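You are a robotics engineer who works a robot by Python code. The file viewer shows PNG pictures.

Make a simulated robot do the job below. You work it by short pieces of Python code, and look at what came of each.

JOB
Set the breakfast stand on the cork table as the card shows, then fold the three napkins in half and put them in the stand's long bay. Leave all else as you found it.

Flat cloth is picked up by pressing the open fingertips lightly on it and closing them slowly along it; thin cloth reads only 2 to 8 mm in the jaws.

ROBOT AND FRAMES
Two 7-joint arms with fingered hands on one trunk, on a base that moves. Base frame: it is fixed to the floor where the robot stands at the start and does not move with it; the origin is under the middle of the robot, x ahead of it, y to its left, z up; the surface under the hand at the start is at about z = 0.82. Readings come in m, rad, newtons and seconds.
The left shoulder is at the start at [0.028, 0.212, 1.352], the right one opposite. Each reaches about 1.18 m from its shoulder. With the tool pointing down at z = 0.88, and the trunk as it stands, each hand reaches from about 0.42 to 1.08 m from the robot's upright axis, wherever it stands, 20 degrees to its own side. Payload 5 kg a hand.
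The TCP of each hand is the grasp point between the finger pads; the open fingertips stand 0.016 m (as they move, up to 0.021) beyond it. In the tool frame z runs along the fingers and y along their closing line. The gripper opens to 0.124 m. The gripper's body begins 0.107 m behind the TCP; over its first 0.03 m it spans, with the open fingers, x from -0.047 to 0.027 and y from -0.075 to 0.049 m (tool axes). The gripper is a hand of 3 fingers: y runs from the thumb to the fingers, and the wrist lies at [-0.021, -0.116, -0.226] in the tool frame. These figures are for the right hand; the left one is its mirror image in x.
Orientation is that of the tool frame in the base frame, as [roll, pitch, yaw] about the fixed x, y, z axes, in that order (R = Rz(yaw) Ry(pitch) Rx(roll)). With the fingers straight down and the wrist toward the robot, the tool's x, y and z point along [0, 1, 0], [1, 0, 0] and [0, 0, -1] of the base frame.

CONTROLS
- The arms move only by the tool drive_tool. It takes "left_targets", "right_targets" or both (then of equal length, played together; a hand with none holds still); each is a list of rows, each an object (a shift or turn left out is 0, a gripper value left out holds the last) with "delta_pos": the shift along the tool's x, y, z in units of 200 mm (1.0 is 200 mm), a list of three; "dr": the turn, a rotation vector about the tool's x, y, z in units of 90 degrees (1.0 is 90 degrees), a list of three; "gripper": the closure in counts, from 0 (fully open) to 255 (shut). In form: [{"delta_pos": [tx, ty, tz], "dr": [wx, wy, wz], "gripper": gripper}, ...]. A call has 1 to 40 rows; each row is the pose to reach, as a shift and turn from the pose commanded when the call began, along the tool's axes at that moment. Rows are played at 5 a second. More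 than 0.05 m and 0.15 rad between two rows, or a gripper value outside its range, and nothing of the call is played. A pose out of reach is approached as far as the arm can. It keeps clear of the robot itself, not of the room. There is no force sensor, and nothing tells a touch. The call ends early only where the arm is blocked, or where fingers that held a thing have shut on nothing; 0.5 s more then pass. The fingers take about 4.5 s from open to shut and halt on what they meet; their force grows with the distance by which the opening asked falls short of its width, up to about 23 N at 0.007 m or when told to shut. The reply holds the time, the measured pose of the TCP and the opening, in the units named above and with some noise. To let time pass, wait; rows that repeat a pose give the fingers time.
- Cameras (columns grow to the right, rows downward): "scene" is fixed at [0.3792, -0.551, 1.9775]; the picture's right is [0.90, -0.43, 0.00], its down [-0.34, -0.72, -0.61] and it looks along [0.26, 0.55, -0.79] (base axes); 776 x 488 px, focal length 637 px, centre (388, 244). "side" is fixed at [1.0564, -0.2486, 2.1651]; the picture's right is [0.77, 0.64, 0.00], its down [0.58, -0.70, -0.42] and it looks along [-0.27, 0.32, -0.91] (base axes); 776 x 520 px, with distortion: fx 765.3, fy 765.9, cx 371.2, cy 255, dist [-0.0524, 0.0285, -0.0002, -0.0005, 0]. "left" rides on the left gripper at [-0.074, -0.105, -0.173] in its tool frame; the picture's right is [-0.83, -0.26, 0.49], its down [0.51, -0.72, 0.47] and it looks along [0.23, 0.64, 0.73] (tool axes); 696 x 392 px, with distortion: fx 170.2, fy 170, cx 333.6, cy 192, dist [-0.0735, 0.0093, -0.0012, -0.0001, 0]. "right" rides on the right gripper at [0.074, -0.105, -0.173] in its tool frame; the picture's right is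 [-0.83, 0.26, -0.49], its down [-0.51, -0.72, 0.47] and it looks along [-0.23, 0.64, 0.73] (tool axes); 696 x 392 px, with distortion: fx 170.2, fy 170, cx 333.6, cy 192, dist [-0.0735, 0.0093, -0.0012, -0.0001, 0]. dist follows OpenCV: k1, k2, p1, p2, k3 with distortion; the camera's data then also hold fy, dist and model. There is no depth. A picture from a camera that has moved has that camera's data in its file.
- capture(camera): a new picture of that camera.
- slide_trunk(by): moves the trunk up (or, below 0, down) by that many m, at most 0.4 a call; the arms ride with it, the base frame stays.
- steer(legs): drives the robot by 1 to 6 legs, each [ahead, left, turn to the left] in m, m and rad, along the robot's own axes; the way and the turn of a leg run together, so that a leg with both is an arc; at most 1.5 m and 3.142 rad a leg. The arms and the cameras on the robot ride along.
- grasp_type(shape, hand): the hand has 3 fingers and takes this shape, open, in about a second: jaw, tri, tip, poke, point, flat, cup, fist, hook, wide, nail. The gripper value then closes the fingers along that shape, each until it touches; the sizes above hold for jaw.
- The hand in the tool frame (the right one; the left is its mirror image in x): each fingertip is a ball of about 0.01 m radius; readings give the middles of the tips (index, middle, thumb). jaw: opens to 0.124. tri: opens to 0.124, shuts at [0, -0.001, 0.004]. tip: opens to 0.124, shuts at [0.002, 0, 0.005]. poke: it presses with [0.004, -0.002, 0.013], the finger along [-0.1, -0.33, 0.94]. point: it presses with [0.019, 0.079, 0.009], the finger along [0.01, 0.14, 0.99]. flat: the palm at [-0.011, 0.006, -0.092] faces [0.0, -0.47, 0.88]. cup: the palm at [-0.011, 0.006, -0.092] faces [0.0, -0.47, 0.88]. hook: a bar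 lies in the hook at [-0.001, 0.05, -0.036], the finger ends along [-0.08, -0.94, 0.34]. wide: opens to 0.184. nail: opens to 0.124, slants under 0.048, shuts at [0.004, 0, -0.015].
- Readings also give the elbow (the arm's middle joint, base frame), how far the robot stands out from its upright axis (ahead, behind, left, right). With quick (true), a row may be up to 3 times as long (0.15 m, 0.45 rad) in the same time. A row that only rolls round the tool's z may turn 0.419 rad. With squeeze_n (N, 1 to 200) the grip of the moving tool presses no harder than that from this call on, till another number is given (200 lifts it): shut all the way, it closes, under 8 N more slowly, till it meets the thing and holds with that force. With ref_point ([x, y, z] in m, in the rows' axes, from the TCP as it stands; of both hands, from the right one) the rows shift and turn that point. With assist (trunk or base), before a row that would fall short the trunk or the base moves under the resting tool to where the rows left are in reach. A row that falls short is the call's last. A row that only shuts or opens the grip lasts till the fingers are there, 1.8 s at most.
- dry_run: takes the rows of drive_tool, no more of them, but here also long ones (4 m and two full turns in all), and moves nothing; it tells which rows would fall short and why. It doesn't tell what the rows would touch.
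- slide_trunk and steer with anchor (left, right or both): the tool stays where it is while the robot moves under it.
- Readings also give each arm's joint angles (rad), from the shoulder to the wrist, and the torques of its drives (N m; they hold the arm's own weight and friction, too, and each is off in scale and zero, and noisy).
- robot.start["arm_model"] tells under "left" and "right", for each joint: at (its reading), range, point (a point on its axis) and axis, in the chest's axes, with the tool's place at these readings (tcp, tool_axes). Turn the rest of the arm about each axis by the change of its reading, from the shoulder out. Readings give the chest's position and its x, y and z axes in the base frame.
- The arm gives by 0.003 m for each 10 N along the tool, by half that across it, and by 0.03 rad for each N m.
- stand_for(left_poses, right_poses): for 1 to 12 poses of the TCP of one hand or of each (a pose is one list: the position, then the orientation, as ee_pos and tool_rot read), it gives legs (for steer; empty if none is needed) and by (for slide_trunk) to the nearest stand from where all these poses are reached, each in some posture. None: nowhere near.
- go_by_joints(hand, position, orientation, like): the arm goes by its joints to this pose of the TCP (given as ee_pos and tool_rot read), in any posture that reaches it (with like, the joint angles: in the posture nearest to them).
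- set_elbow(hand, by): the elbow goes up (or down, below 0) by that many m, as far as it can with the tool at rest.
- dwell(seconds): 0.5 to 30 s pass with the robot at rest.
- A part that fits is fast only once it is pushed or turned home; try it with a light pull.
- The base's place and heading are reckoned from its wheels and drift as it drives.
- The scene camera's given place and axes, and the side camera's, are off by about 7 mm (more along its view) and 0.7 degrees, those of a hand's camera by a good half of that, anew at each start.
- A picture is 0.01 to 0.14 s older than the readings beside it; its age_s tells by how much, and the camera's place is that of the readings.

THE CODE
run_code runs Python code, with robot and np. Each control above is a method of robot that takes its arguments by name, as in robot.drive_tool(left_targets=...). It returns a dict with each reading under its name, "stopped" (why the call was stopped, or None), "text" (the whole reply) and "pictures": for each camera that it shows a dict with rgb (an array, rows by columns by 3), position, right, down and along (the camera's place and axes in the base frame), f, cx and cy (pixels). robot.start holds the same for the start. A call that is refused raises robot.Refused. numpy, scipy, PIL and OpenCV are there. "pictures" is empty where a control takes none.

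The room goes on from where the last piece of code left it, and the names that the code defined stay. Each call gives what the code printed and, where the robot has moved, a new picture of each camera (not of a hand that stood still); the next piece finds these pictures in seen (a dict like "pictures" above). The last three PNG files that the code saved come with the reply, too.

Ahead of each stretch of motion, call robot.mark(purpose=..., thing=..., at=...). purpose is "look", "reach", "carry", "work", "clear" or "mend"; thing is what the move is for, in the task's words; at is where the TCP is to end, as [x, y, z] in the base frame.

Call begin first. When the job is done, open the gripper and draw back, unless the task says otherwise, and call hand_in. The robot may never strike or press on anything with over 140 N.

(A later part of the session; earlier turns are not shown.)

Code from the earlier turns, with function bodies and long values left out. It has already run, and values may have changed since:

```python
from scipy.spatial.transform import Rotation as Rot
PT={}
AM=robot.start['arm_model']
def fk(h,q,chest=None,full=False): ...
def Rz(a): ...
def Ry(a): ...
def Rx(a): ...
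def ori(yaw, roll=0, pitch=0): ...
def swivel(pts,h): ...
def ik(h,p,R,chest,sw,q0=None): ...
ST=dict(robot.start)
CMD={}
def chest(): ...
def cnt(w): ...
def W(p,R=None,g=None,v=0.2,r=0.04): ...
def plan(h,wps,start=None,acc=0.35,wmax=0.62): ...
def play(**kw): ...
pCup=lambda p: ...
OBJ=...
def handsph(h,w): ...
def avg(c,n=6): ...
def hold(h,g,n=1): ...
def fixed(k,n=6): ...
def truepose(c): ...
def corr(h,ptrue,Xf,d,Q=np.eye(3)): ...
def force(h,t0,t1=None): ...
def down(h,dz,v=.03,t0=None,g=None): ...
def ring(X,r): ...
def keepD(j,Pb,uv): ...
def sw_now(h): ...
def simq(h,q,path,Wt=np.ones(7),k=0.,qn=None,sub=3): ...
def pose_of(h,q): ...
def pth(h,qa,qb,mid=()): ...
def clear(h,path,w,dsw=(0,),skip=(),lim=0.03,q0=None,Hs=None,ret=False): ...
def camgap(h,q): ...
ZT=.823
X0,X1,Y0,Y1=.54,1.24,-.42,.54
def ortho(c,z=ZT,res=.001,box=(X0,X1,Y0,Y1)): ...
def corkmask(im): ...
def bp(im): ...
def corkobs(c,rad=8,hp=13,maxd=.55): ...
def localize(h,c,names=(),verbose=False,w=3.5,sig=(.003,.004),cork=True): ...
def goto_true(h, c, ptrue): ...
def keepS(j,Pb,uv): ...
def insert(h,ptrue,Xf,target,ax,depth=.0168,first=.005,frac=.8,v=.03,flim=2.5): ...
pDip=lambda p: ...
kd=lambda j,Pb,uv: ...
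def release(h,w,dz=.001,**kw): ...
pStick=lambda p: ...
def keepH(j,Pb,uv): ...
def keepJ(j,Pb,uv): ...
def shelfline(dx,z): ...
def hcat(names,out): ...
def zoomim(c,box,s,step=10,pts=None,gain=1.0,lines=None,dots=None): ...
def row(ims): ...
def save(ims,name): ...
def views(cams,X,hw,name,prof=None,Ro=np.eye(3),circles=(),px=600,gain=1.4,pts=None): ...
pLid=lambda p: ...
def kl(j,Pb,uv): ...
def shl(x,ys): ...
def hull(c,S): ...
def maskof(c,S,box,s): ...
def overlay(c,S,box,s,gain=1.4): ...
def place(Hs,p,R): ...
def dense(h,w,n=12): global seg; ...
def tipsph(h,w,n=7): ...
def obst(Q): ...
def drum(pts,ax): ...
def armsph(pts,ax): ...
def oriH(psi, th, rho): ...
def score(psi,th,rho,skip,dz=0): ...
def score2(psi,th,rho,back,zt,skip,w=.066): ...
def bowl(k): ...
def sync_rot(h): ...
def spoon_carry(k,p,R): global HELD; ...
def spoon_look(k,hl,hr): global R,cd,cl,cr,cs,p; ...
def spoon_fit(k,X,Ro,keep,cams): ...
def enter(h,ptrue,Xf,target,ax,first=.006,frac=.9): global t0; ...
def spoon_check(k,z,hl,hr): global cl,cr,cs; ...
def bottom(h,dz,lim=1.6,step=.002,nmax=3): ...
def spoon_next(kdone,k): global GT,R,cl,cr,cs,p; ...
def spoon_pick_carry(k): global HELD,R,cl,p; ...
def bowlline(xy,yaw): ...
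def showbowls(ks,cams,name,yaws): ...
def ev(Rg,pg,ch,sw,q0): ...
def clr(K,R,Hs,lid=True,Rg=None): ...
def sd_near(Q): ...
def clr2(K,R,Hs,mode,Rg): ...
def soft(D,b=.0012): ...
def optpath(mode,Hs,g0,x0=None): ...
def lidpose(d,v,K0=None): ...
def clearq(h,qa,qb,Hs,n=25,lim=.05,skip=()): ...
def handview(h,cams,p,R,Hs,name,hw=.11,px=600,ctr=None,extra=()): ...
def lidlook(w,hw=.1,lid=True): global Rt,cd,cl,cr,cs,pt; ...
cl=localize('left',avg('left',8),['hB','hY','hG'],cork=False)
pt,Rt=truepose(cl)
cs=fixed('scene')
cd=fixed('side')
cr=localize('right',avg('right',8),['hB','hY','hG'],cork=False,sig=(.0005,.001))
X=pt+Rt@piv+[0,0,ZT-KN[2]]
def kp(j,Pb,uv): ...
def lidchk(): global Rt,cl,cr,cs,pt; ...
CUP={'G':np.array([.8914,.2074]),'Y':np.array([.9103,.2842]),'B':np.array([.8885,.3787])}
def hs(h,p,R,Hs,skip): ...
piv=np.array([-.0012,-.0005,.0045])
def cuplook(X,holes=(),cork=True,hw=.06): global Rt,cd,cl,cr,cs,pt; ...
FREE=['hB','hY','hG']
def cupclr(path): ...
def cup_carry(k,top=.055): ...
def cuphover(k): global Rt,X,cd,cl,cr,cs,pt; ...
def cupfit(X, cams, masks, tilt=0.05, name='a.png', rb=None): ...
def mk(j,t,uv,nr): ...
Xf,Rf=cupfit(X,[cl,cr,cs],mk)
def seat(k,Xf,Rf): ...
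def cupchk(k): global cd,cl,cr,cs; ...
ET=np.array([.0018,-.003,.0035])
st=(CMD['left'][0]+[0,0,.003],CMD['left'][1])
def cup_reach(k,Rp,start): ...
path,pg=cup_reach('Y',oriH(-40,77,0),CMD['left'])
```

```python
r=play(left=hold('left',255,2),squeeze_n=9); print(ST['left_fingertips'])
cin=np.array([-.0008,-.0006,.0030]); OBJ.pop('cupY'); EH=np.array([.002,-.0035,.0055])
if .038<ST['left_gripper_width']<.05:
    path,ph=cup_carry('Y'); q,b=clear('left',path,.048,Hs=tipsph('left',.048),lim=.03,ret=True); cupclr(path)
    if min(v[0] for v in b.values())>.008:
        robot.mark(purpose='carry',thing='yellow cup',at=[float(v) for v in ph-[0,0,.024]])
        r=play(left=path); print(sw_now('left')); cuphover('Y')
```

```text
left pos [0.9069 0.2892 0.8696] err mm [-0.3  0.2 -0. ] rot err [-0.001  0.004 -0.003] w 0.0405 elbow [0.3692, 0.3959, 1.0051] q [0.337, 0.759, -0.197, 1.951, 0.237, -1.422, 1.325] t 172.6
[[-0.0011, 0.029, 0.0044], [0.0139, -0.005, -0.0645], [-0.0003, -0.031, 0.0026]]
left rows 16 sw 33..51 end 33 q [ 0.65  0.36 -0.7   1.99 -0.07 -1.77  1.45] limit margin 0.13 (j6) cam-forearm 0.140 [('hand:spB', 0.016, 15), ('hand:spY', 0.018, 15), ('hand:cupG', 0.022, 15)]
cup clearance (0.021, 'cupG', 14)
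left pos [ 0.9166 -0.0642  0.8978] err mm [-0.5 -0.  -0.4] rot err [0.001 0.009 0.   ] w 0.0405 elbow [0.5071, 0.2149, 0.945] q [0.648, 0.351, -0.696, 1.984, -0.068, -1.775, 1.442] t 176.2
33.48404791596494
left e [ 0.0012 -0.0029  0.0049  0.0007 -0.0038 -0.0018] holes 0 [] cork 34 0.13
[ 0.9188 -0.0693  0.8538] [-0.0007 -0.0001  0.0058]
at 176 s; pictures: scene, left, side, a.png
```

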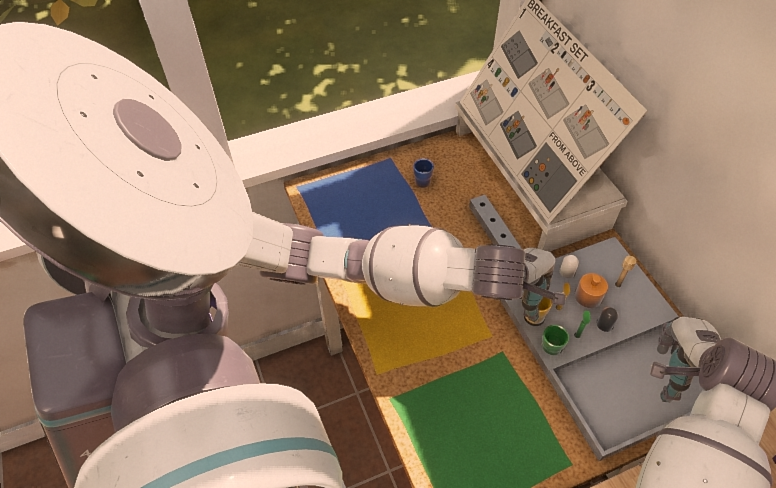

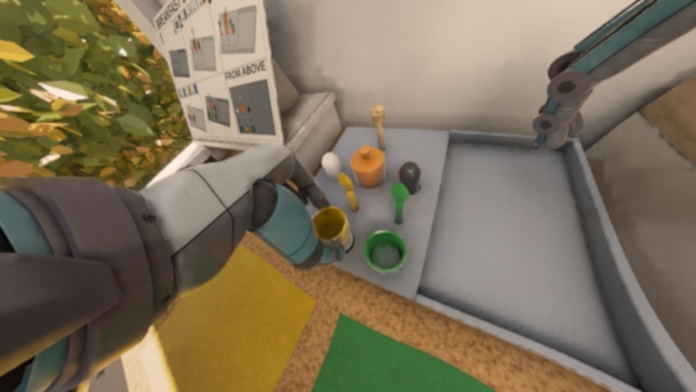

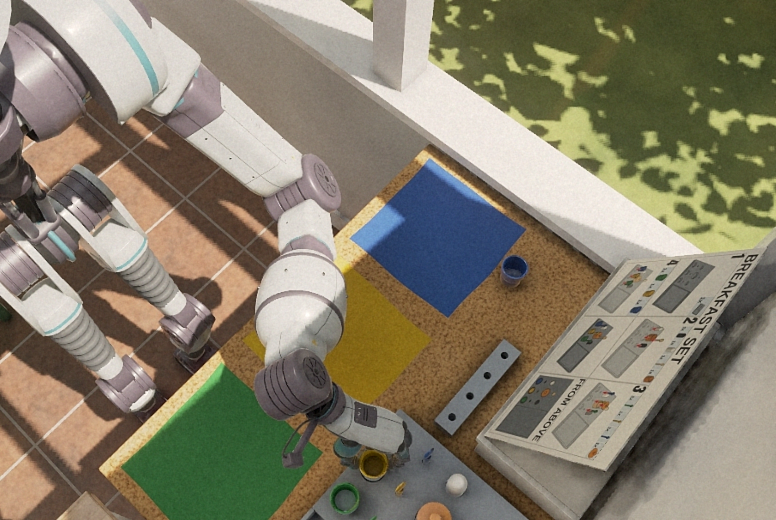

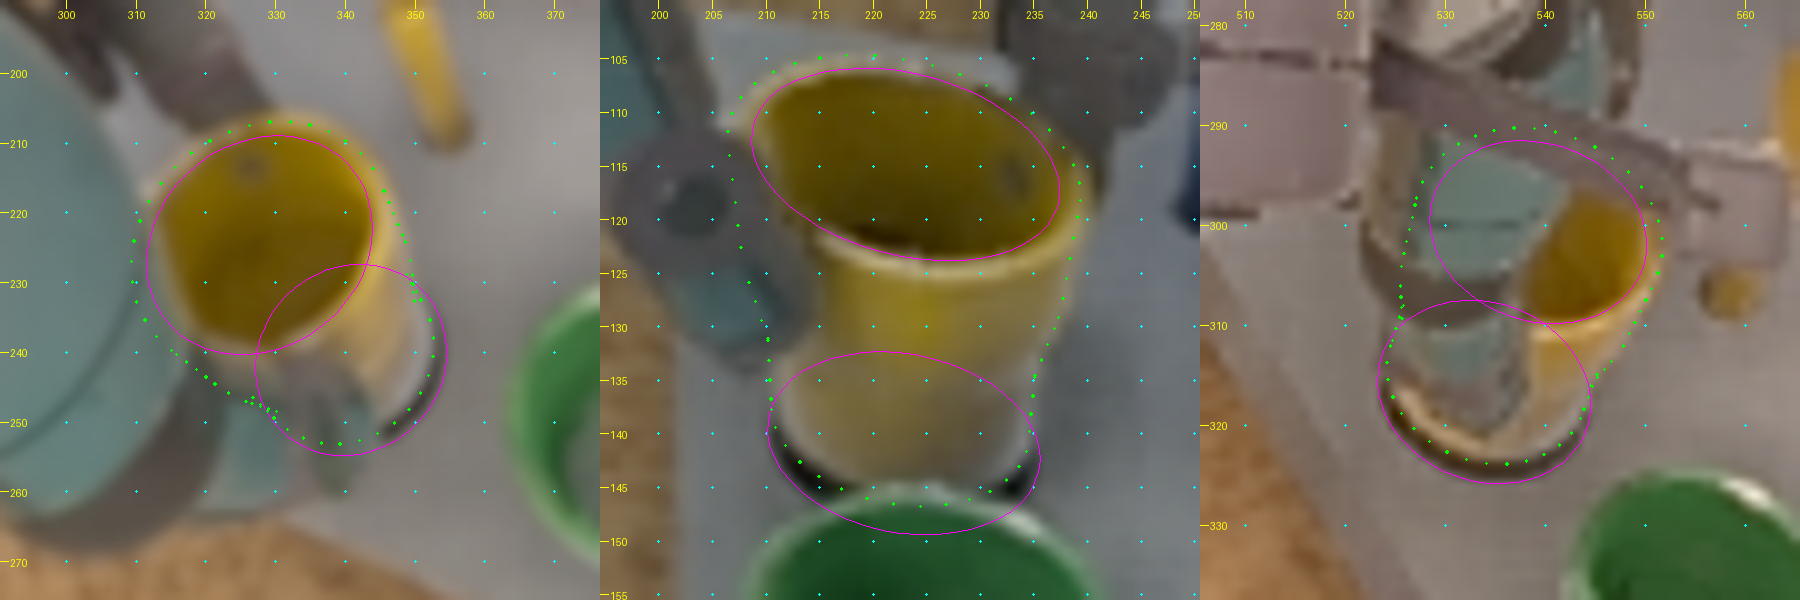

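```python
def mk(j,t,uv,nr):
    u,v=uv.T
    if j==0: return (nr@[.85,.5]>.8) if t==0 else (nr@[.75,-.65]>-.15)
    if j==1: return (nr[:,1]>.25)&(np.abs(nr[:,0])>.5) if t==0 else (nr@[-.95,.3]<.5)
    if j==2: return (nr@[0,1]>.45) if t==0 else None
Xf,Rf=cupfit(X,[cl,cr,cs],mk); print((PT['hY']-Xf)*1000)
```

```text
foot [ 0.9195 -0.069   0.8532] axis [0.0167 0.008  0.9998] dr [-0.0006 -0.0001] [np.float64(0.04), np.float64(0.18), np.float64(0.16), np.float64(0.15), np.float64(0.05)]
[ 0.1056 -0.1318 -5.202 ]
at 176 s; pictures: a.png
```

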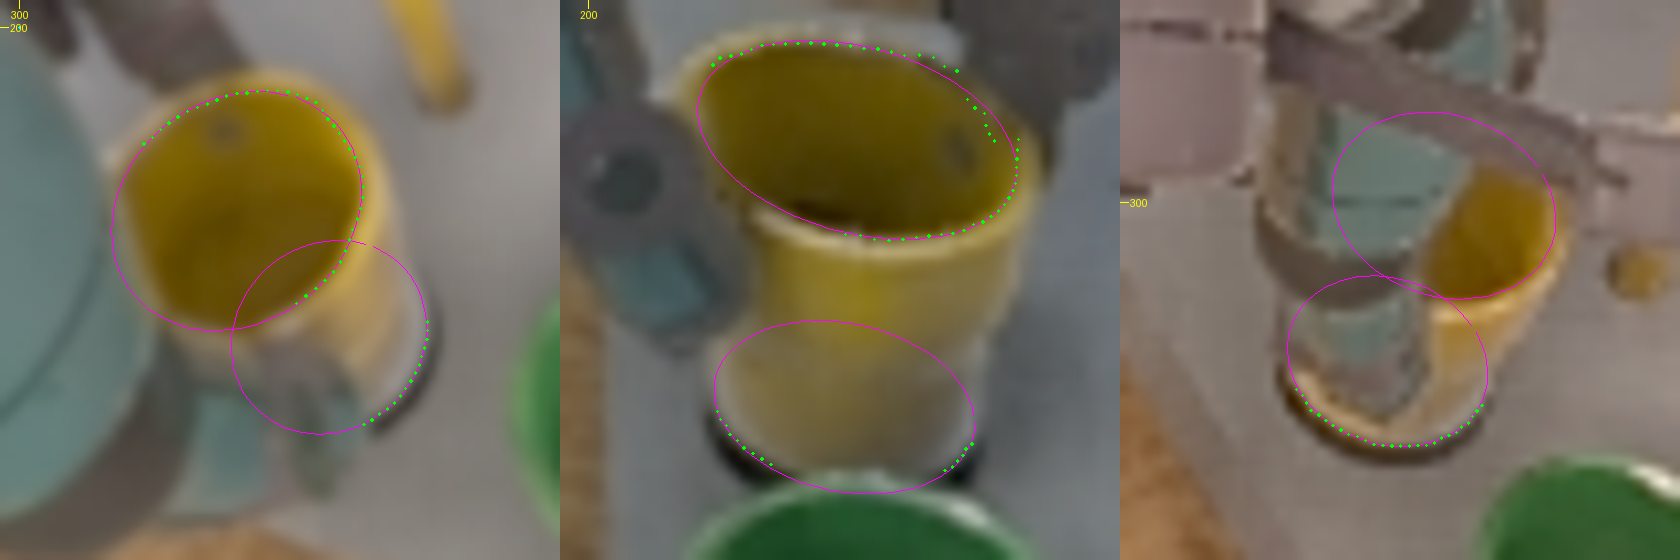

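```python
def seat(k,Xf,Rf):
    F=enter('left',pt,Xf,PT['h'+k],Rf[:,2],first=.006)
    if F[2]>3: print('resisting'); return False
    F=bottom('left',.013,lim=1.6,nmax=2); return True
ok=seat('Y',Xf,Rf); cupchk('Y')
FREE.remove('hY'); OBJ['cupY']=[*PT['hY'][:2],.0245,.8875]
st=(CMD['left'][0]+[0,0,.002],CMD['left'][1])
for psi in (-35,-20,-8):
    path,pg=cup_reach('B',oriH(psi,77,0),st); print(psi,end=' '); clear('left',path,.066,Hs=tipsph('left',.06),lim=.045)
```

```text
left pos [ 0.9163 -0.0648  0.8872] err mm [-0.1 -0.1  0.2] rot err [ 0.001  0.006 -0.001] w 0.0405 elbow [0.5001, 0.216, 0.9419] q [0.63, 0.354, -0.709, 1.979, -0.096, -1.745, 1.456] t 177.4
   F at entry [-0.3 -0.5  1.3]
left pos [ 0.9161 -0.0647  0.8747] err mm [-0.3 -0.   0.7] rot err [ 0.001  0.006 -0.001] w 0.0405 elbow [0.4949, 0.2161, 0.9392] q [0.618, 0.354, -0.712, 1.963, -0.106, -1.721, 1.461] t 178.2
   F [-0.1 -0.   2.2] [[-0.0011, 0.029, 0.0044], [0.0125, -0.0024, -0.0714], [-0.0003, -0.031, 0.0026]]
left e [ 0.0013 -0.0031  0.0051 -0.     -0.0039 -0.0031] holes 0 [] cork 31 0.13
-35 left rows 18 sw 33..57 end 57 q [ 0.23  0.85 -0.07  1.9   0.31 -1.34  1.35] limit margin 0.19 (j6) cam-forearm 0.143 [('hand:cupY', 0.006, 0), ('hand:cupB', 0.007, 17), ('hand:spB', 0.015, 0), ('hand:spY', 0.019, 0), ('hand:cupG', 0.019, 0), ('arm:post', 0.022, 12), ('hand:stand', 0.024, 0), ('hand:table', 0.035, 17)]
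-20 left rows 18 sw 33..50 end 50 q [ 0.29  0.76 -0.09  1.9   0.16 -1.54  1.52] limit margin 0.18 (j6) cam-forearm 0.143 [('hand:cupB', 0.006, 17), ('hand:cupY', 0.006, 0), ('hand:spB', 0.015, 0), ('hand:spY', 0.019, 0), ('hand:cupG', 0.019, 0), ('hand:stand', 0.024, 0), ('hand:table', 0.035, 17), ('arm:post', 0.037, 13)]
-8 left rows 18 sw 33..45 end 45 q [ 0.35  0.69 -0.1   1.88  0.06 -1.7   1.65] limit margin 0.16 (j6) cam-forearm 0.142 [('hand:cupB', 0.006, 16), ('hand:cupY', 0.006, 0), ('hand:spB', 0.015, 0), ('hand:spY', 0.019, 0), ('hand:cupG', 0.019, 0), ('hand:stand', 0.024, 0), ('hand:table', 0.035, 17)]
at 178 s; pictures: scene, left, side, a.png
```

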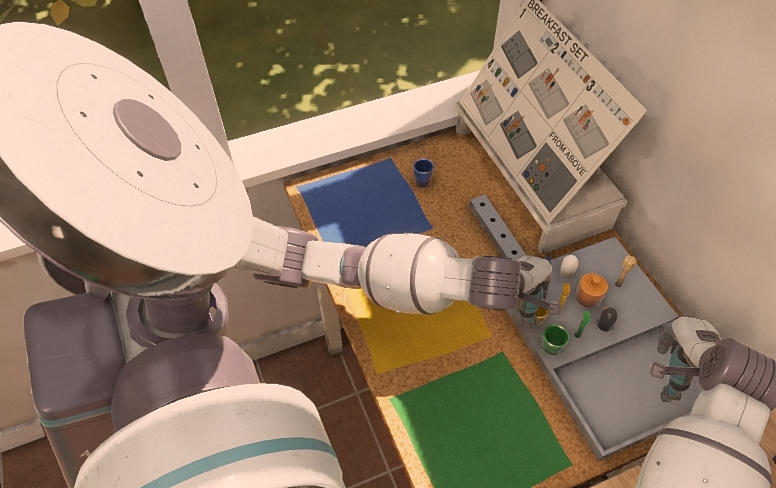

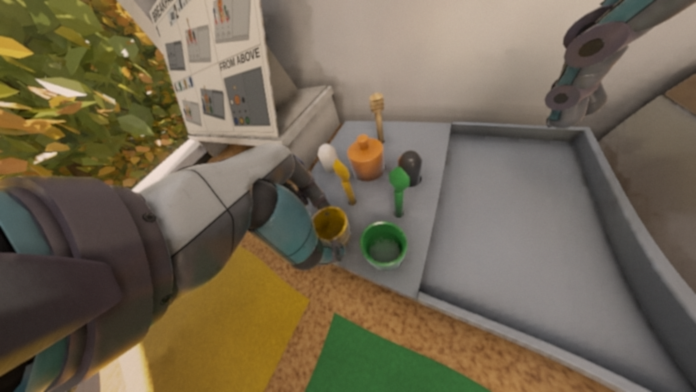

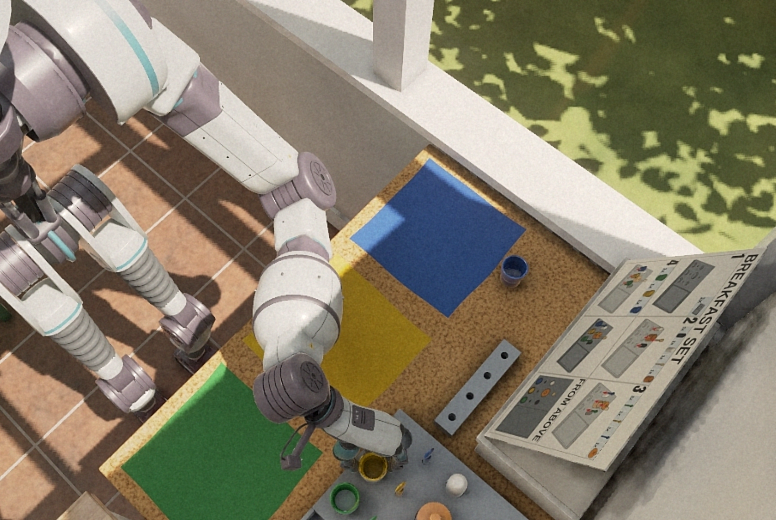

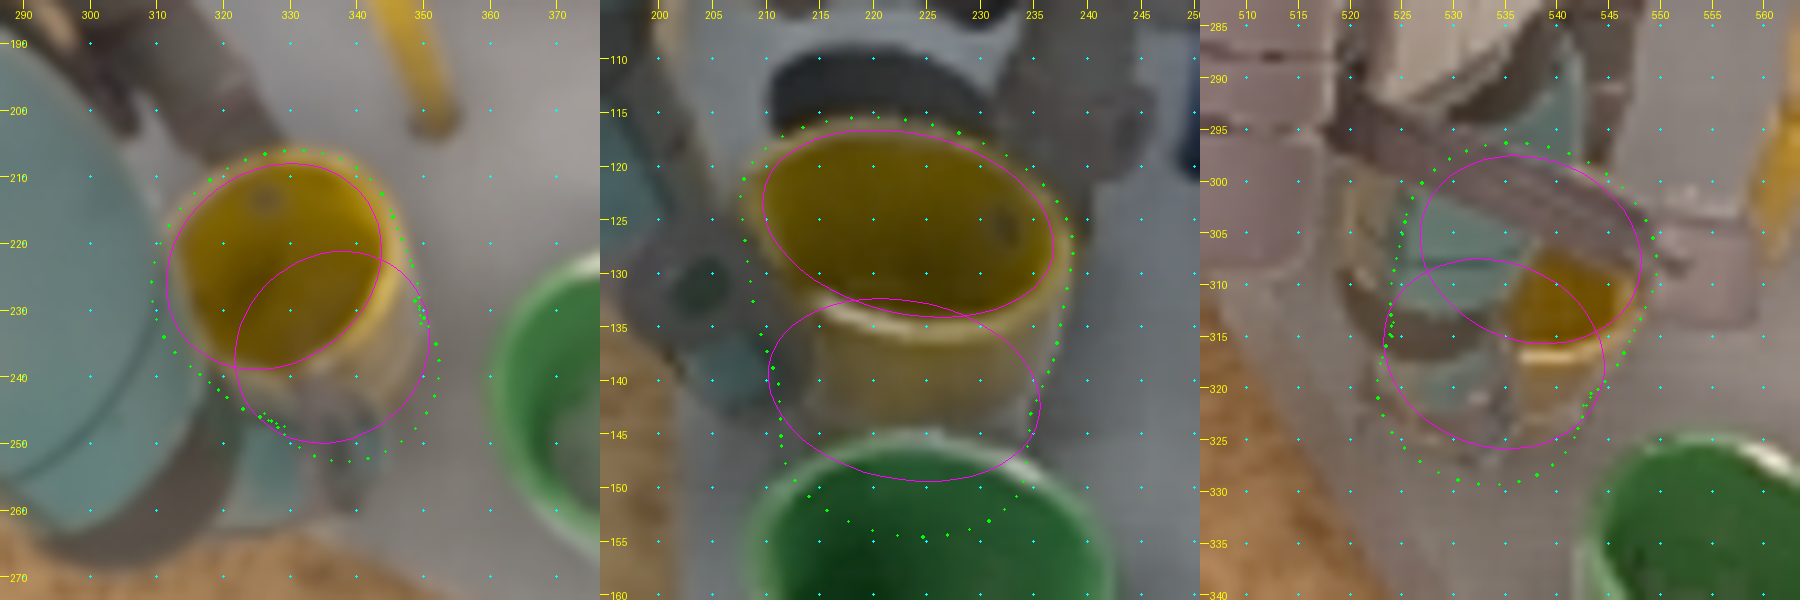

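```python
robot.mark(purpose='clear',thing='yellow cup',at=[.913,-.065,.912])
release('left',.06,dz=.0012)
path,pg=cup_reach('B',oriH(-20,77,0),CMD['left']); clear('left',path,.066,Hs=tipsph('left',.062),lim=.03)
robot.mark(purpose='reach',thing='blue cup',at=[float(v) for v in pg])
r=play(left=path); print(sw_now('left')); cuplook([*CUP['B'],ZT])
```

```text
left pos [ 0.9158 -0.0646  0.8754] err mm [-0.6  0.1  0.2] rot err [ 0.001  0.006 -0.001] w 0.0585 elbow [0.4949, 0.2161, 0.9392] q [0.618, 0.354, -0.71, 1.963, -0.106, -1.721, 1.461] t 179.9
left rows 18 sw 33..50 end 50 q [ 0.29  0.76 -0.09  1.9   0.16 -1.54  1.52] limit margin 0.18 (j6) cam-forearm 0.143 [('hand:cupB', 0.007, 17), ('hand:cupY', 0.007, 0), ('hand:spB', 0.014, 0), ('hand:spY', 0.019, 0), ('hand:cupG', 0.019, 0), ('hand:stand', 0.024, 0)]
left pos [0.8843 0.3834 0.8706] err mm [-0.5  0.5  1. ] rot err [ 0.005  0.008 -0.   ] w 0.0652 elbow [0.356, 0.4011, 1.008] q [0.297, 0.766, -0.093, 1.899, 0.161, -1.553, 1.52] t 184.0
50.97396346815064
left e [ 0.0023 -0.0029  0.0021  0.0026 -0.0033  0.0001] holes 0 [] cork 130 0.17
right e [-0.0042  0.0063  0.      0.0024  0.0008 -0.0037] holes 1 [0.03] cork 0 
pinch [0.8893 0.3788 0.8683] cup in tool [-0.0006 -0.0009  0.0037]
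at 184 s; pictures: scene, left, side, a.png
```

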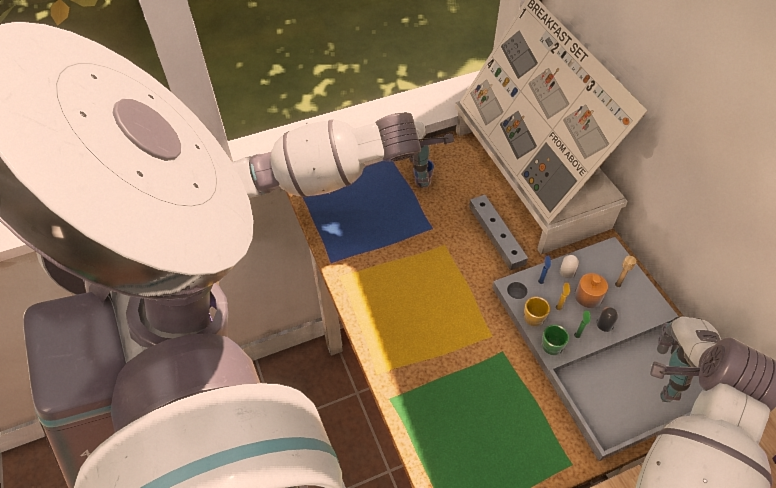

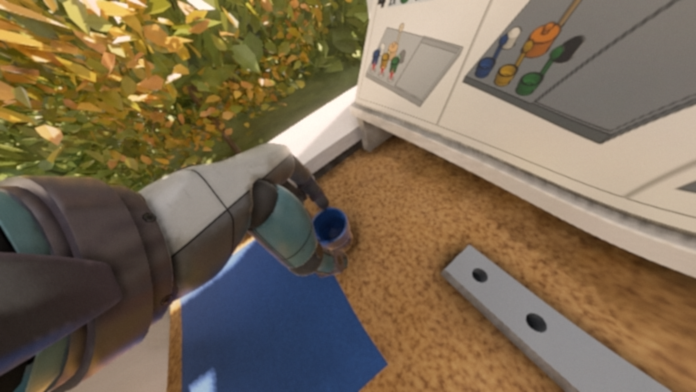

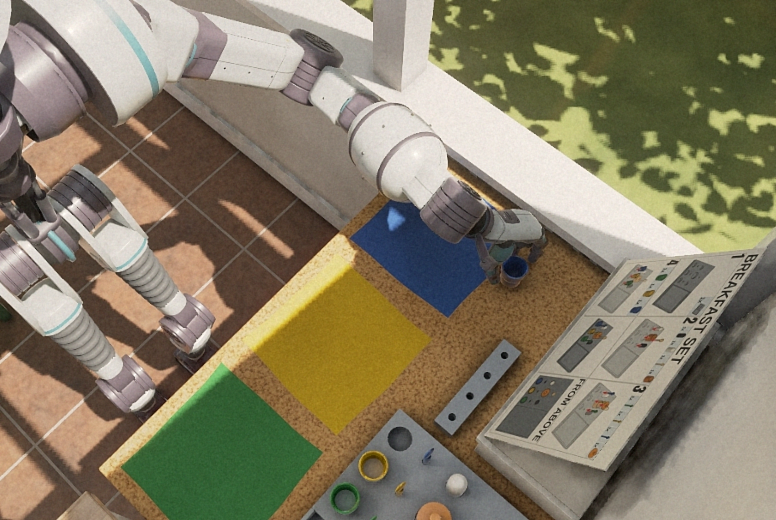

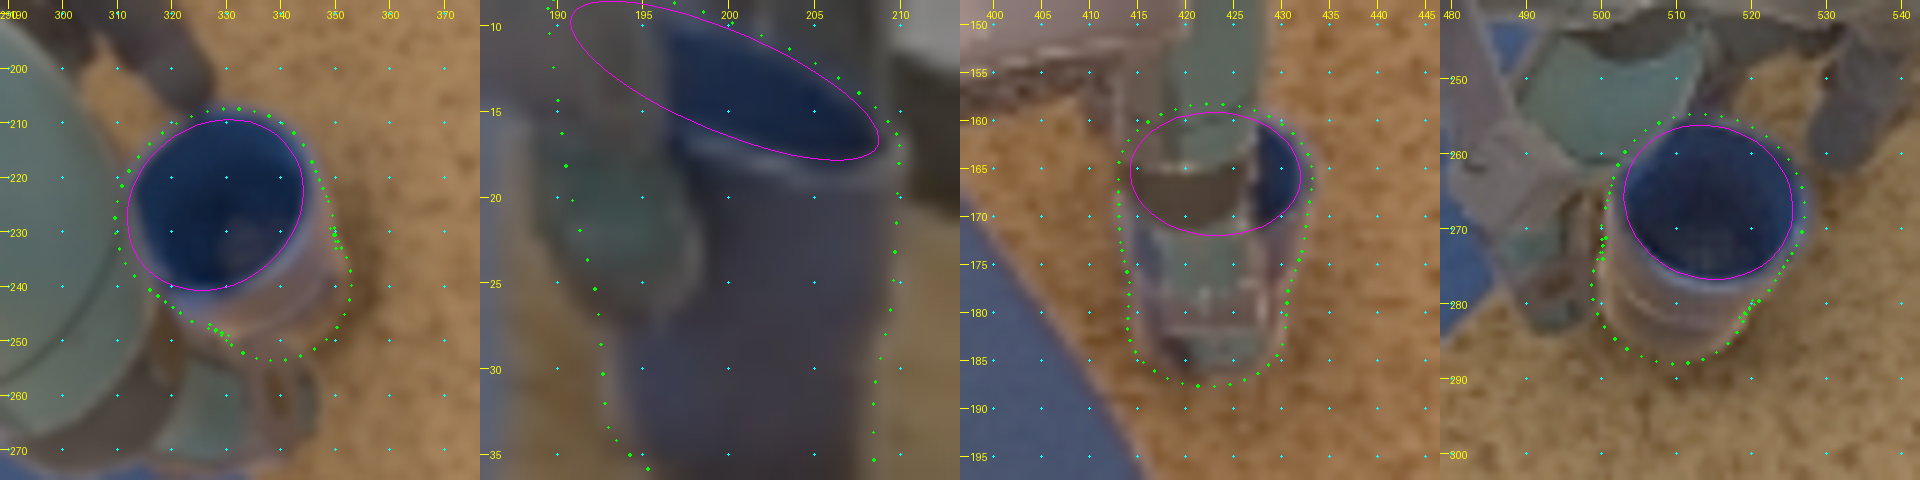

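```python
r=play(left=hold('left',255,2),squeeze_n=8); print(ST['left_fingertips'])
cin=np.array([-.0006,-.0008,.0033]); OBJ.pop('cupB'); EH=np.array([.002,-.0032,.0042])
if .038<ST['left_gripper_width']<.05:
    path,ph=cup_carry('B'); q,b=clear('left',path,.048,Hs=tipsph('left',.048),lim=.04,ret=True); cupclr(path)
    if min(v[0] for v in b.values())>.008:
        robot.mark(purpose='carry',thing='blue cup',at=[float(v) for v in ph-[0,0,.024]])
        r=play(left=path); print(sw_now('left')); cuphover('B')
        def mk(j,t,uv,nr):
            u,v=uv.T
            if j==0: return (nr@[.85,.5]>.8) if t==0 else (nr@[.75,-.65]>-.15)
            if j==1: return (nr[:,1]>.25)&(np.abs(nr[:,0])>.6) if t==0 else (nr@[-.95,.3]<.5)
            if j==2: return (nr@[0,1]>.45) if t==0 else None
        Xf,Rf=cupfit(X,[cl,cr,cs],mk,name='b.png'); print((PT['hB']-Xf)*1000)
```

```text
left pos [0.8852 0.3831 0.8698] err mm [0.4 0.2 0.2] rot err [0.004 0.008 0.001] w 0.0385 elbow [0.356, 0.4001, 1.008] q [0.298, 0.764, -0.094, 1.897, 0.159, -1.553, 1.52] t 186.1
[[-0.0014, 0.027, 0.0056], [0.0134, -0.0037, -0.0661], [0.0002, -0.0328, 0.0033]]
left rows 17 sw 37..50 end 37 q [ 0.61  0.47 -0.62  2.03  0.01 -1.71  1.42] limit margin 0.17 (j6) cam-forearm 0.142 [('hand:spB', 0.018, 16), ('hand:cupY', 0.022, 16), ('arm:post', 0.033, 3)]
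cup clearance (0.021, 'cupY', 15)
left pos [0.9194 0.0056 0.8995] err mm [-0.   0.2 -0.4] rot err [-0.001  0.004 -0.003] w 0.0385 elbow [0.485, 0.2691, 0.9561] q [0.607, 0.466, -0.614, 2.026, 0.016, -1.709, 1.412] t 190.1
37.78029536688437
left e [ 0.0015 -0.0028  0.0045  0.0011 -0.0041  0.0002] holes 0 [] cork 53 0.09
[0.9215 0.0006 0.8547] [-0.0002 -0.0001  0.0068]
foot [0.9211 0.0004 0.8552] axis [-0.0113 -0.0049  0.9999] dr [-0.0006 -0.0001] [np.float64(0.03), np.float64(0.16), np.float64(0.14), np.float64(0.24), np.float64(0.11)]
[ 0.5514  0.2663 -7.339 ]
at 190 s; pictures: scene, left, side, a.png, b.png
```

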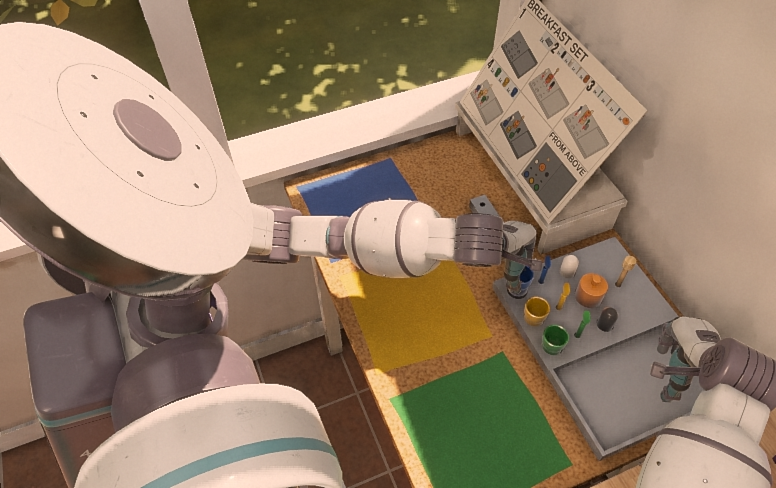

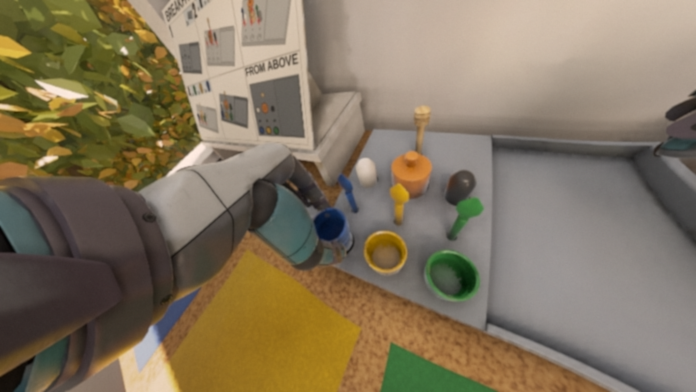

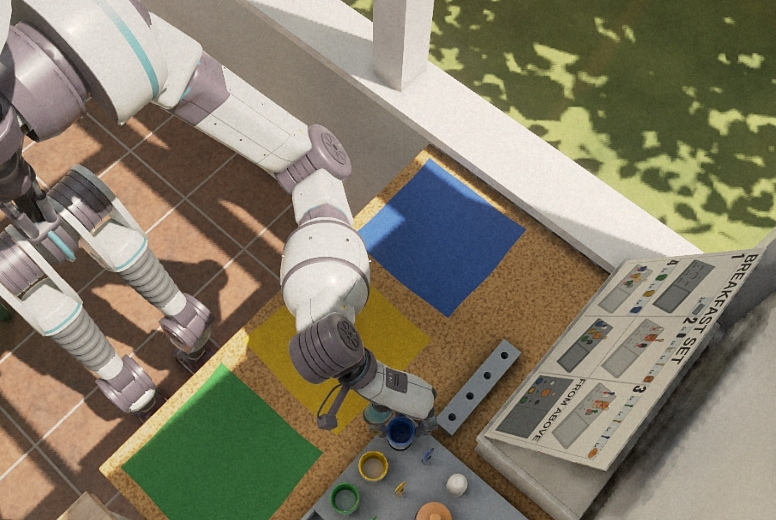

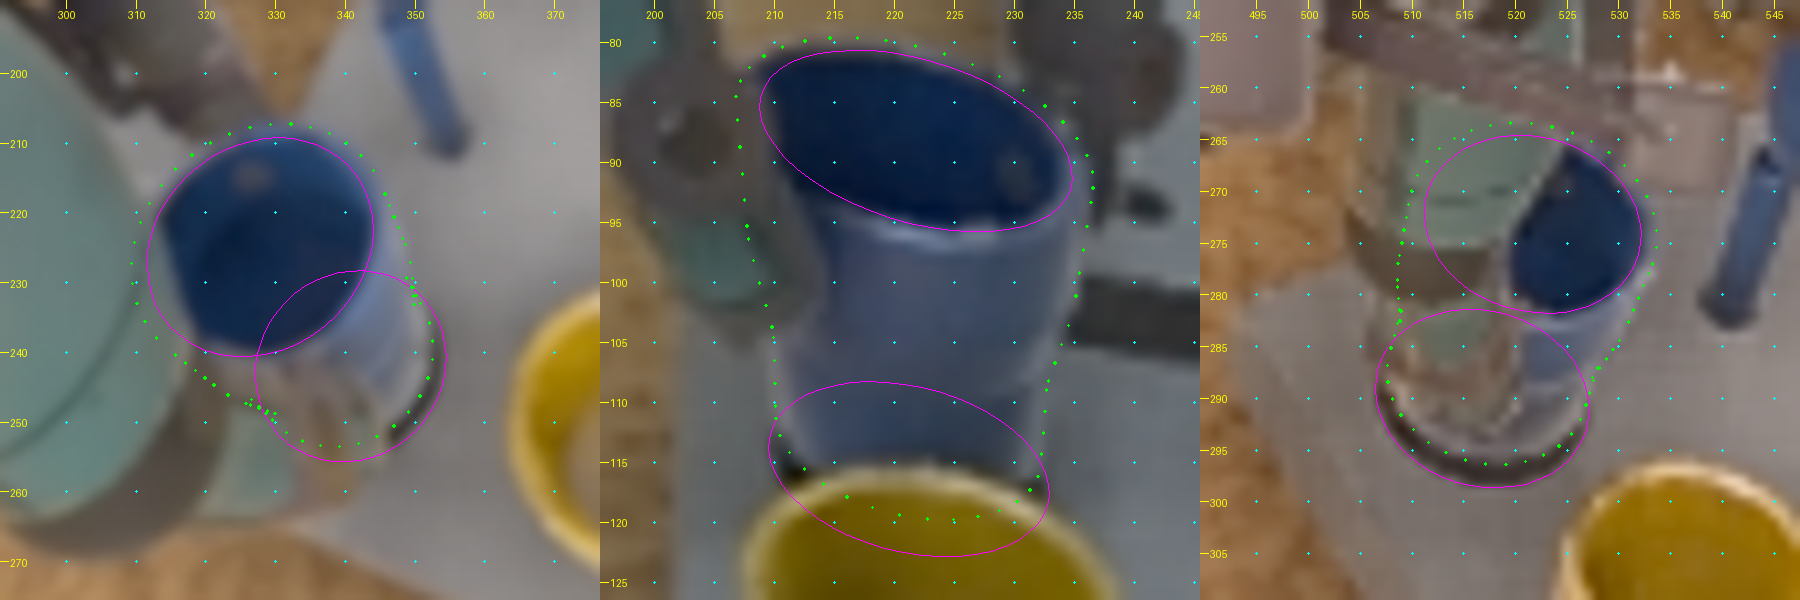

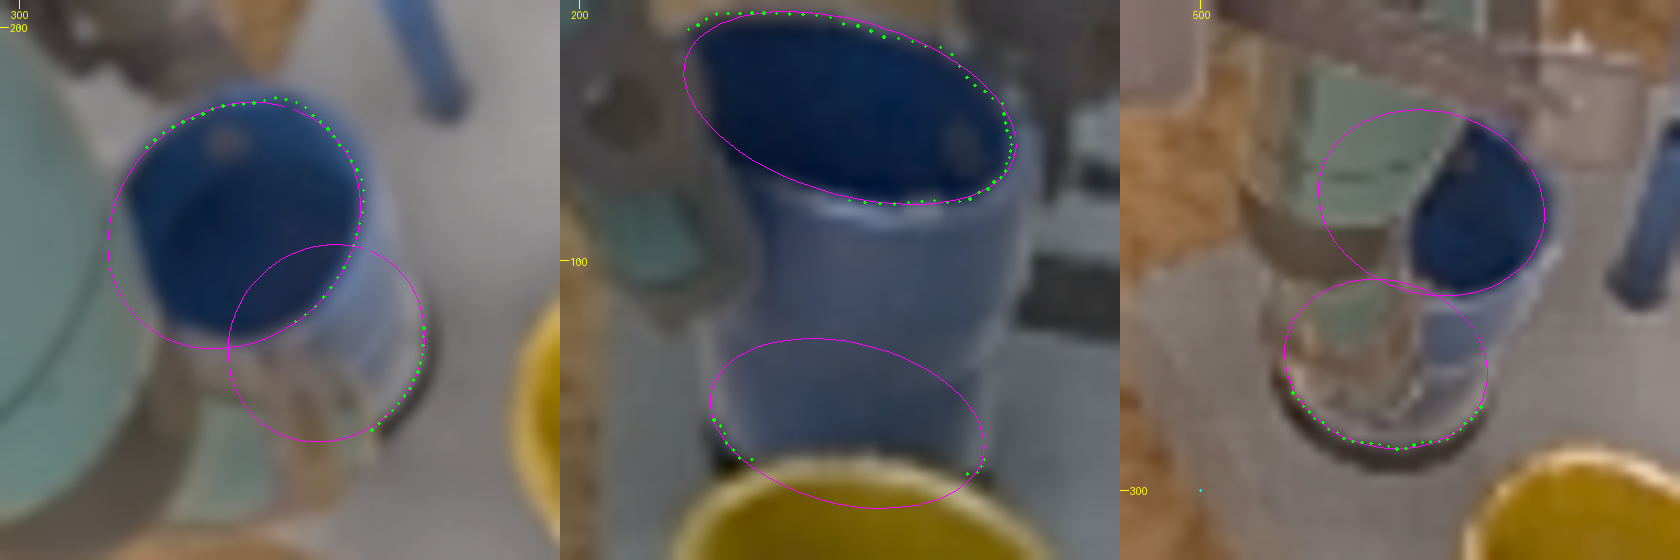

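```python
ok=seat('B',Xf,Rf); cupchk('B')
FREE.remove('hB'); OBJ['cupB']=[*PT['hB'][:2],.0245,.8875]
print(X1,Y1); print({k:PT[k].round(4) for k in PT if k[0] in 'nbc' and k[:3]!='cup'})
```

```text
left pos [0.921  0.006  0.8866] err mm [0.5 0.1 0.1] rot err [-0.001  0.004 -0.006] w 0.0385 elbow [0.4819, 0.2671, 0.9541] q [0.599, 0.463, -0.613, 2.004, 0.017, -1.688, 1.41] t 191.3
   F at entry [ 0.3 -0.1 -0.2]
left pos [0.9203 0.0065 0.8748] err mm [-0.2  0.6  1.3] rot err [-0.001  0.004 -0.004] w 0.0385 elbow [0.478, 0.2701, 0.953] q [0.592, 0.469, -0.625, 1.993, 0.014, -1.667, 1.426] t 192.2
   F [0.4 0.3 2.3] [[-0.0014, 0.027, 0.0056], [0.0124, -0.0024, -0.0699], [0.0002, -0.0328, 0.0033]]
left e [ 0.0016 -0.003   0.0042  0.0015 -0.0036 -0.0001] holes 0 [] cork 42 0.11
1.24 0.54
{'bBL': array([ 1.1819, -0.1907,  0.8481]), 'bBR': array([ 1.1734, -0.3636,  0.8481]), 'bFL': array([ 0.8888, -0.1825,  0.8487]), 'bFR': array([ 0.8842, -0.3544,  0.8483]), 'cBL': array([1.1949, 0.0324, 0.8482]), 'cBR': array([ 1.1802, -0.3714,  0.8481]), 'cFL': array([0.888 , 0.0413, 0.848 ]), 'cFR': array([ 0.8759, -0.3614,  0.8484]), 'nB_fl': array([0.8518, 0.4872, 0.8232]), 'nB_fr': array([0.846 , 0.2387, 0.8233]), 'nB_nl': array([0.6033, 0.4933, 0.8234]), 'nB_nr': array([0.597 , 0.2465, 0.8233]), 'nG_fl': array([ 0.8316, -0.0993,  0.8232]), 'nG_fr': array([ 0.8309, -0.3468,  0.8232]), 'nG_nl': array([ 0.5814, -0.0965,  0.8232]), 'nG_nr': array([ 0.5819, -0.3438,  0.8233]), 'nY_fl': array([0.8494, 0.186 , 0.8235]), 'nY_fr': array([ 0.8301, -0.0623,  0.8232])}
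at 192 s; pictures: scene, left, side, a.png
```

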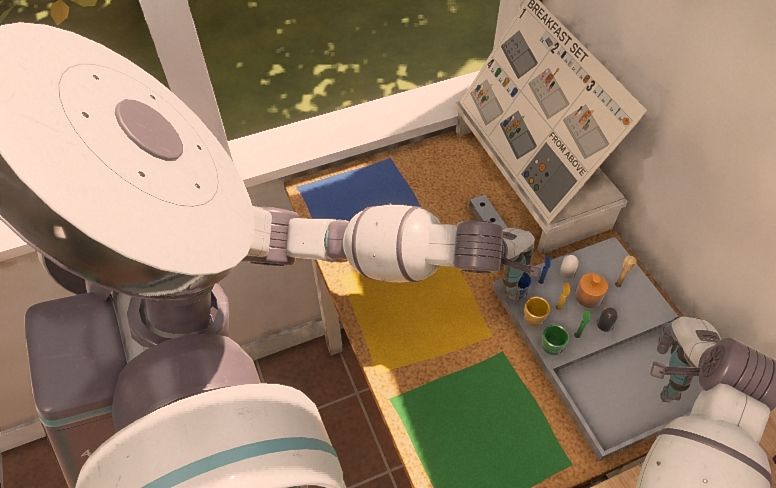

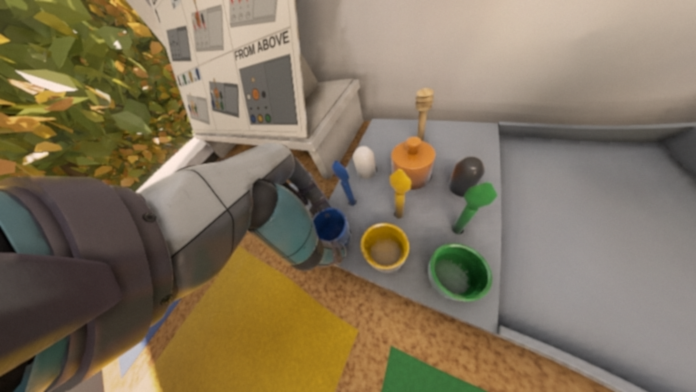

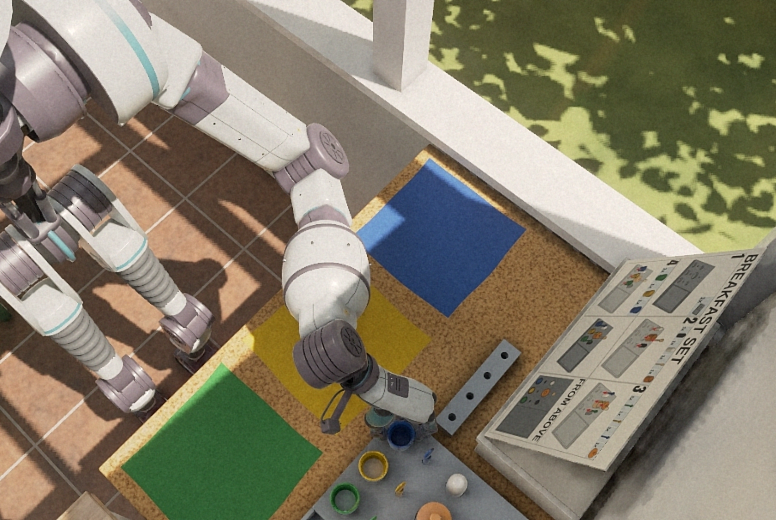

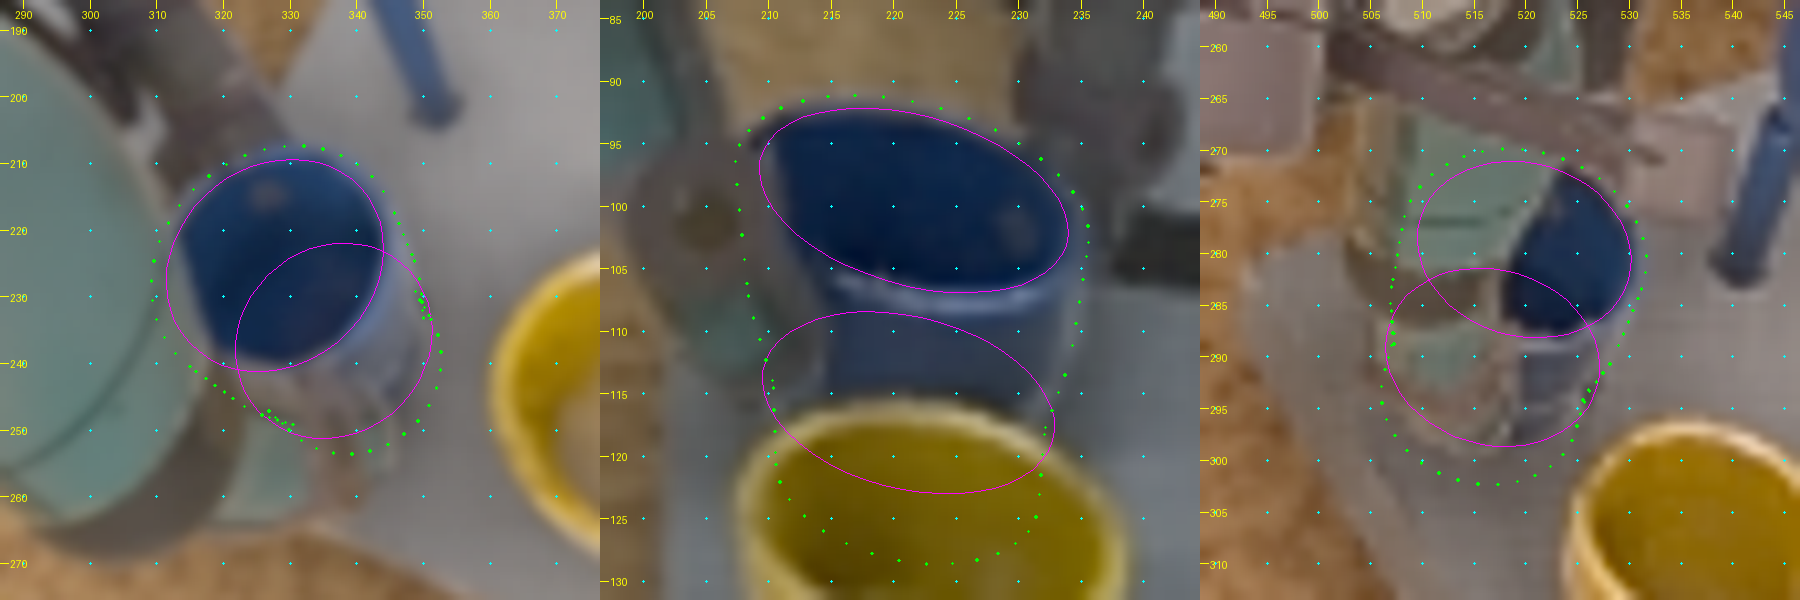

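```python
NAP={'G':(np.array([.7065,-.2216]),-.4),'Y':(np.array([.7155,.0713]),-4.4),'B':(np.array([.7245,.3664]),-1.5)}
BAY=(np.array([1.032,-.2728]),-1.75)
def npose(h,c,a,end,z,lean=0,sep=.19,pitch=0):
    # end=+1 far, -1 near; wrists outward (left: +y, right: -y); lean>0 brings the wrist back toward the robot; pitch>0 tips the hand's top toward +y
    u=Rz(a)@[1,0,0]; R=Rz(a)@Rx(-pitch)@Ry(-lean)@ori(-90 if h=='left' else 90)
    return np.array([*c,z])+end*sep/2*u,R
def scan(h,p,R,ch,w=.04,sws=(0,15,30,45,60,75,90,105),q0=None):
    out=[]; lo,hi=np.array(AM[h]['range']).T
    for sw in sws:
        best=None
        for qi in ([q0] if q0 is not None else [[.5,.6,-.5,1.8,.8,-1.,-.3],[.5,.6,-.5,1.8,1.5,-1.,-1.3]]):
            q,pts,err=ik(h,p,R,ch,sw,qi); a,B,pts,ax=fk(h,q,ch,True); er=err+.1*Rot.from_matrix(B@R.T).magnitude()
            if er<.002 and abs(swivel(pts,h)-sw)<3: best=q; break
        if best is None: continue
        S=np.vstack([armsph(pts,ax)]); o={k:(d-S[:,3]).min() for k,d in obst(S[:,:3]).items()}; k=min(o,key=o.get); m=np.minimum(q-lo,hi-q)
        out.append('%d:%s%d/j%d %.2f'%(sw,k[:4],o[k]*1000,m.argmin()+1,m.min()))
    S=place(handsph(h,w),p,R); o={k:(d-S[:,3]).min() for k,d in obst(S[:,:3]).items() if k not in('table','stand')}; k=min(o,key=o.get)
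    return 'hand %s%d | '%(k,o[k]*1000)+'  '.join(out)
print(npose('left',*BAY,1,.85,15)[1].round(2))
for far in ('right','left'):
    print('FAR',far)
    for nm,(c,a),z in [(k,NAP[k],.838) for k in 'GYB']+[('bayL',(BAY[0]+[0,.07],BAY[1]),.96),('bayR',(BAY[0]+[0,-.035],BAY[1]),.85)]:
        for h in ('left','right'):
            p_,R_=npose(h,c,a,1 if h==far else -1,z,12 if h==far else 0); print(' ',nm,h,scan(h,p_,R_,chest()))
```

```text
[[ 0.97 -0.03  0.26]
 [-0.03 -1.   -0.01]
 [ 0.26  0.   -0.97]]
FAR right
  G left hand counter107 | 0:tabl71/j6 0.27  15:tabl64/j4 0.30  30:tabl71/j4 0.30  45:tabl93/j4 0.30  60:tabl126/j4 0.30  75:tabl161/j4 0.30  90:tabl188/j4 0.30  105:tabl184/j4 0.30
  G right hand cupG72 | 0:coun-9/j6 0.21  15:coun-28/j6 0.37  30:coun-13/j4 0.51  45:coun11/j4 0.51  60:coun43/j4 0.51  75:coun77/j4 0.51  90:coun105/j4 0.51  105:coun113/j4 0.51
  Y left hand cupB248 | 15:tabl81/j6 0.00  30:tabl94/j6 0.18  45:sill102/j4 0.28  60:post93/j4 0.28  75:post25/j4 0.28  90:post-29/j4 0.28  105:post-36/j4 0.28
  Y right hand cupB82 | 0:tabl42/j2 0.27  15:tabl39/j2 0.43  30:coun-5/j2 0.56  45:coun-1/j2 0.67  60:coun53/j4 0.73  75:coun122/j4 0.73  90:cupY159/j4 0.73  105:cupY165/j3 0.51
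  B left hand sill83 | 45:post19/j6 0.09  60:post-6/j6 0.31  75:post-30/j6 0.52  90:post-50/j4 0.67  105:post-62/j1 0.60
  B right hand sill68 | 30:tabl126/j2 0.03  45:tabl143/j2 0.08  60:cupB156/j2 0.10  75:cupB167/j2 0.10  90:cupB183/j2 0.08  105:tabl185/j2 0.03
  bayL left hand spG29 | 0:tabl83/j6 0.09  15:tabl90/j6 0.22  30:tabl112/j6 0.39  45:spB137/j6 0.56  60:spB154/j6 0.75  75:card171/j2 0.91  90:card178/j2 0.92  105:card187/j3 0.64
  bayL right hand wall67 | 0:wall70/j6 0.34  15:wall68/j6 0.43  30:wall66/j6 0.55  45:wall65/j6 0.69  60:box55/j6 0.83  75:box46/j2 0.89  90:box42/j2 0.91  105:box41/j5 0.63
  bayR left hand counter23 | 0:cupG67/j2 0.20  15:cupG67/j2 0.35  30:spY67/j2 0.47  45:spY67/j2 0.58  60:spY74/j2 0.65  75:spG83/j2 0.69  90:spG83/j2 0.69  105:spG82/j3 0.60
  bayR right hand counter39 | 0:box3/j6 0.43  15:box3/j6 0.52  30:box3/j6 0.62  45:box3/j6 0.74  60:box3/j6 0.87  75:box3/j2 0.93  90:box1/j5 0.82  105:box1/j5 0.53
FAR left
  G left hand cupG91 | 0:tabl38/j2 0.35  15:tabl39/j6 0.51  30:tabl54/j4 0.59  45:tabl77/j4 0.59  60:tabl132/j4 0.59  75:cupG153/j4 0.59  90:cupG154/j4 0.59  105:cupG158/j3 0.51
  G right hand counter105 | 0:coun46/j6 0.06  15:coun35/j4 0.21  30:coun34/j4 0.21  45:coun40/j4 0.21  60:coun54/j4 0.21  75:coun74/j4 0.21  90:coun100/j4 0.21  105:coun117/j4 0.21
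  Y left hand cupB67 | 0:tabl37/j6 0.04  15:tabl46/j6 0.20  30:tabl68/j6 0.39  45:tabl99/j4 0.58  60:post59/j4 0.58  75:post22/j4 0.58  90:post7/j4 0.58  105:post22/j4 0.58
  Y right hand cupB247 | 0:tabl60/j2 0.37  15:tabl54/j4 0.46  30:coun23/j4 0.46  45:coun0/j4 0.46  60:coun41/j4 0.46  75:coun115/j4 0.46  90:coun181/j4 0.46  105:tabl181/j3 0.41
  B left hand sill88 | 15:pane63/j6 0.00  30:sill60/j6 0.17  45:post54/j6 0.35  60:post14/j6 0.54  75:post-13/j6 0.73  90:post-35/j5 0.91  105:post-44/j5 0.67
  B right hand sill63 | 15:tabl85/j2 0.04  30:tabl91/j2 0.09  45:tabl122/j2 0.13  60:tabl151/j2 0.13  75:tabl173/j2 0.12  90:tabl186/j2 0.07  105:tabl184/j2 0.00
  bayL left hand wall68 | 0:wall61/j2 0.25  15:wall58/j2 0.37  30:wall57/j2 0.48  45:wall56/j2 0.57  60:wall56/j2 0.64  75:wall56/j2 0.68  90:wall56/j2 0.69  105:wall58/j5 0.63
  bayL right hand spG21 | 0:coun1/j6 0.00  15:coun-4/j6 0.15  30:coun15/j6 0.32  45:coun57/j6 0.51  60:coun116/j6 0.70  75:box138/j4 0.86  90:box130/j4 0.86  105:box125/j3 0.63
  bayR left hand counter17 | 0:spG47/j2 0.15  15:spG49/j2 0.22  30:spG54/j2 0.29  45:wall58/j2 0.35  60:wall58/j2 0.39  75:wall58/j2 0.42  90:wall59/j2 0.42  105:wall60/j2 0.40
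  bayR right hand counter44 | 0:coun-19/j6 0.07  15:coun-14/j6 0.21  30:coun8/j6 0.37  45:coun38/j6 0.54  60:coun68/j6 0.73  75:box78/j6 0.92  90:box78/j4 0.98  105:box79/j3 0.68
at 192 s; pictures: none, as the robot has not moved
```

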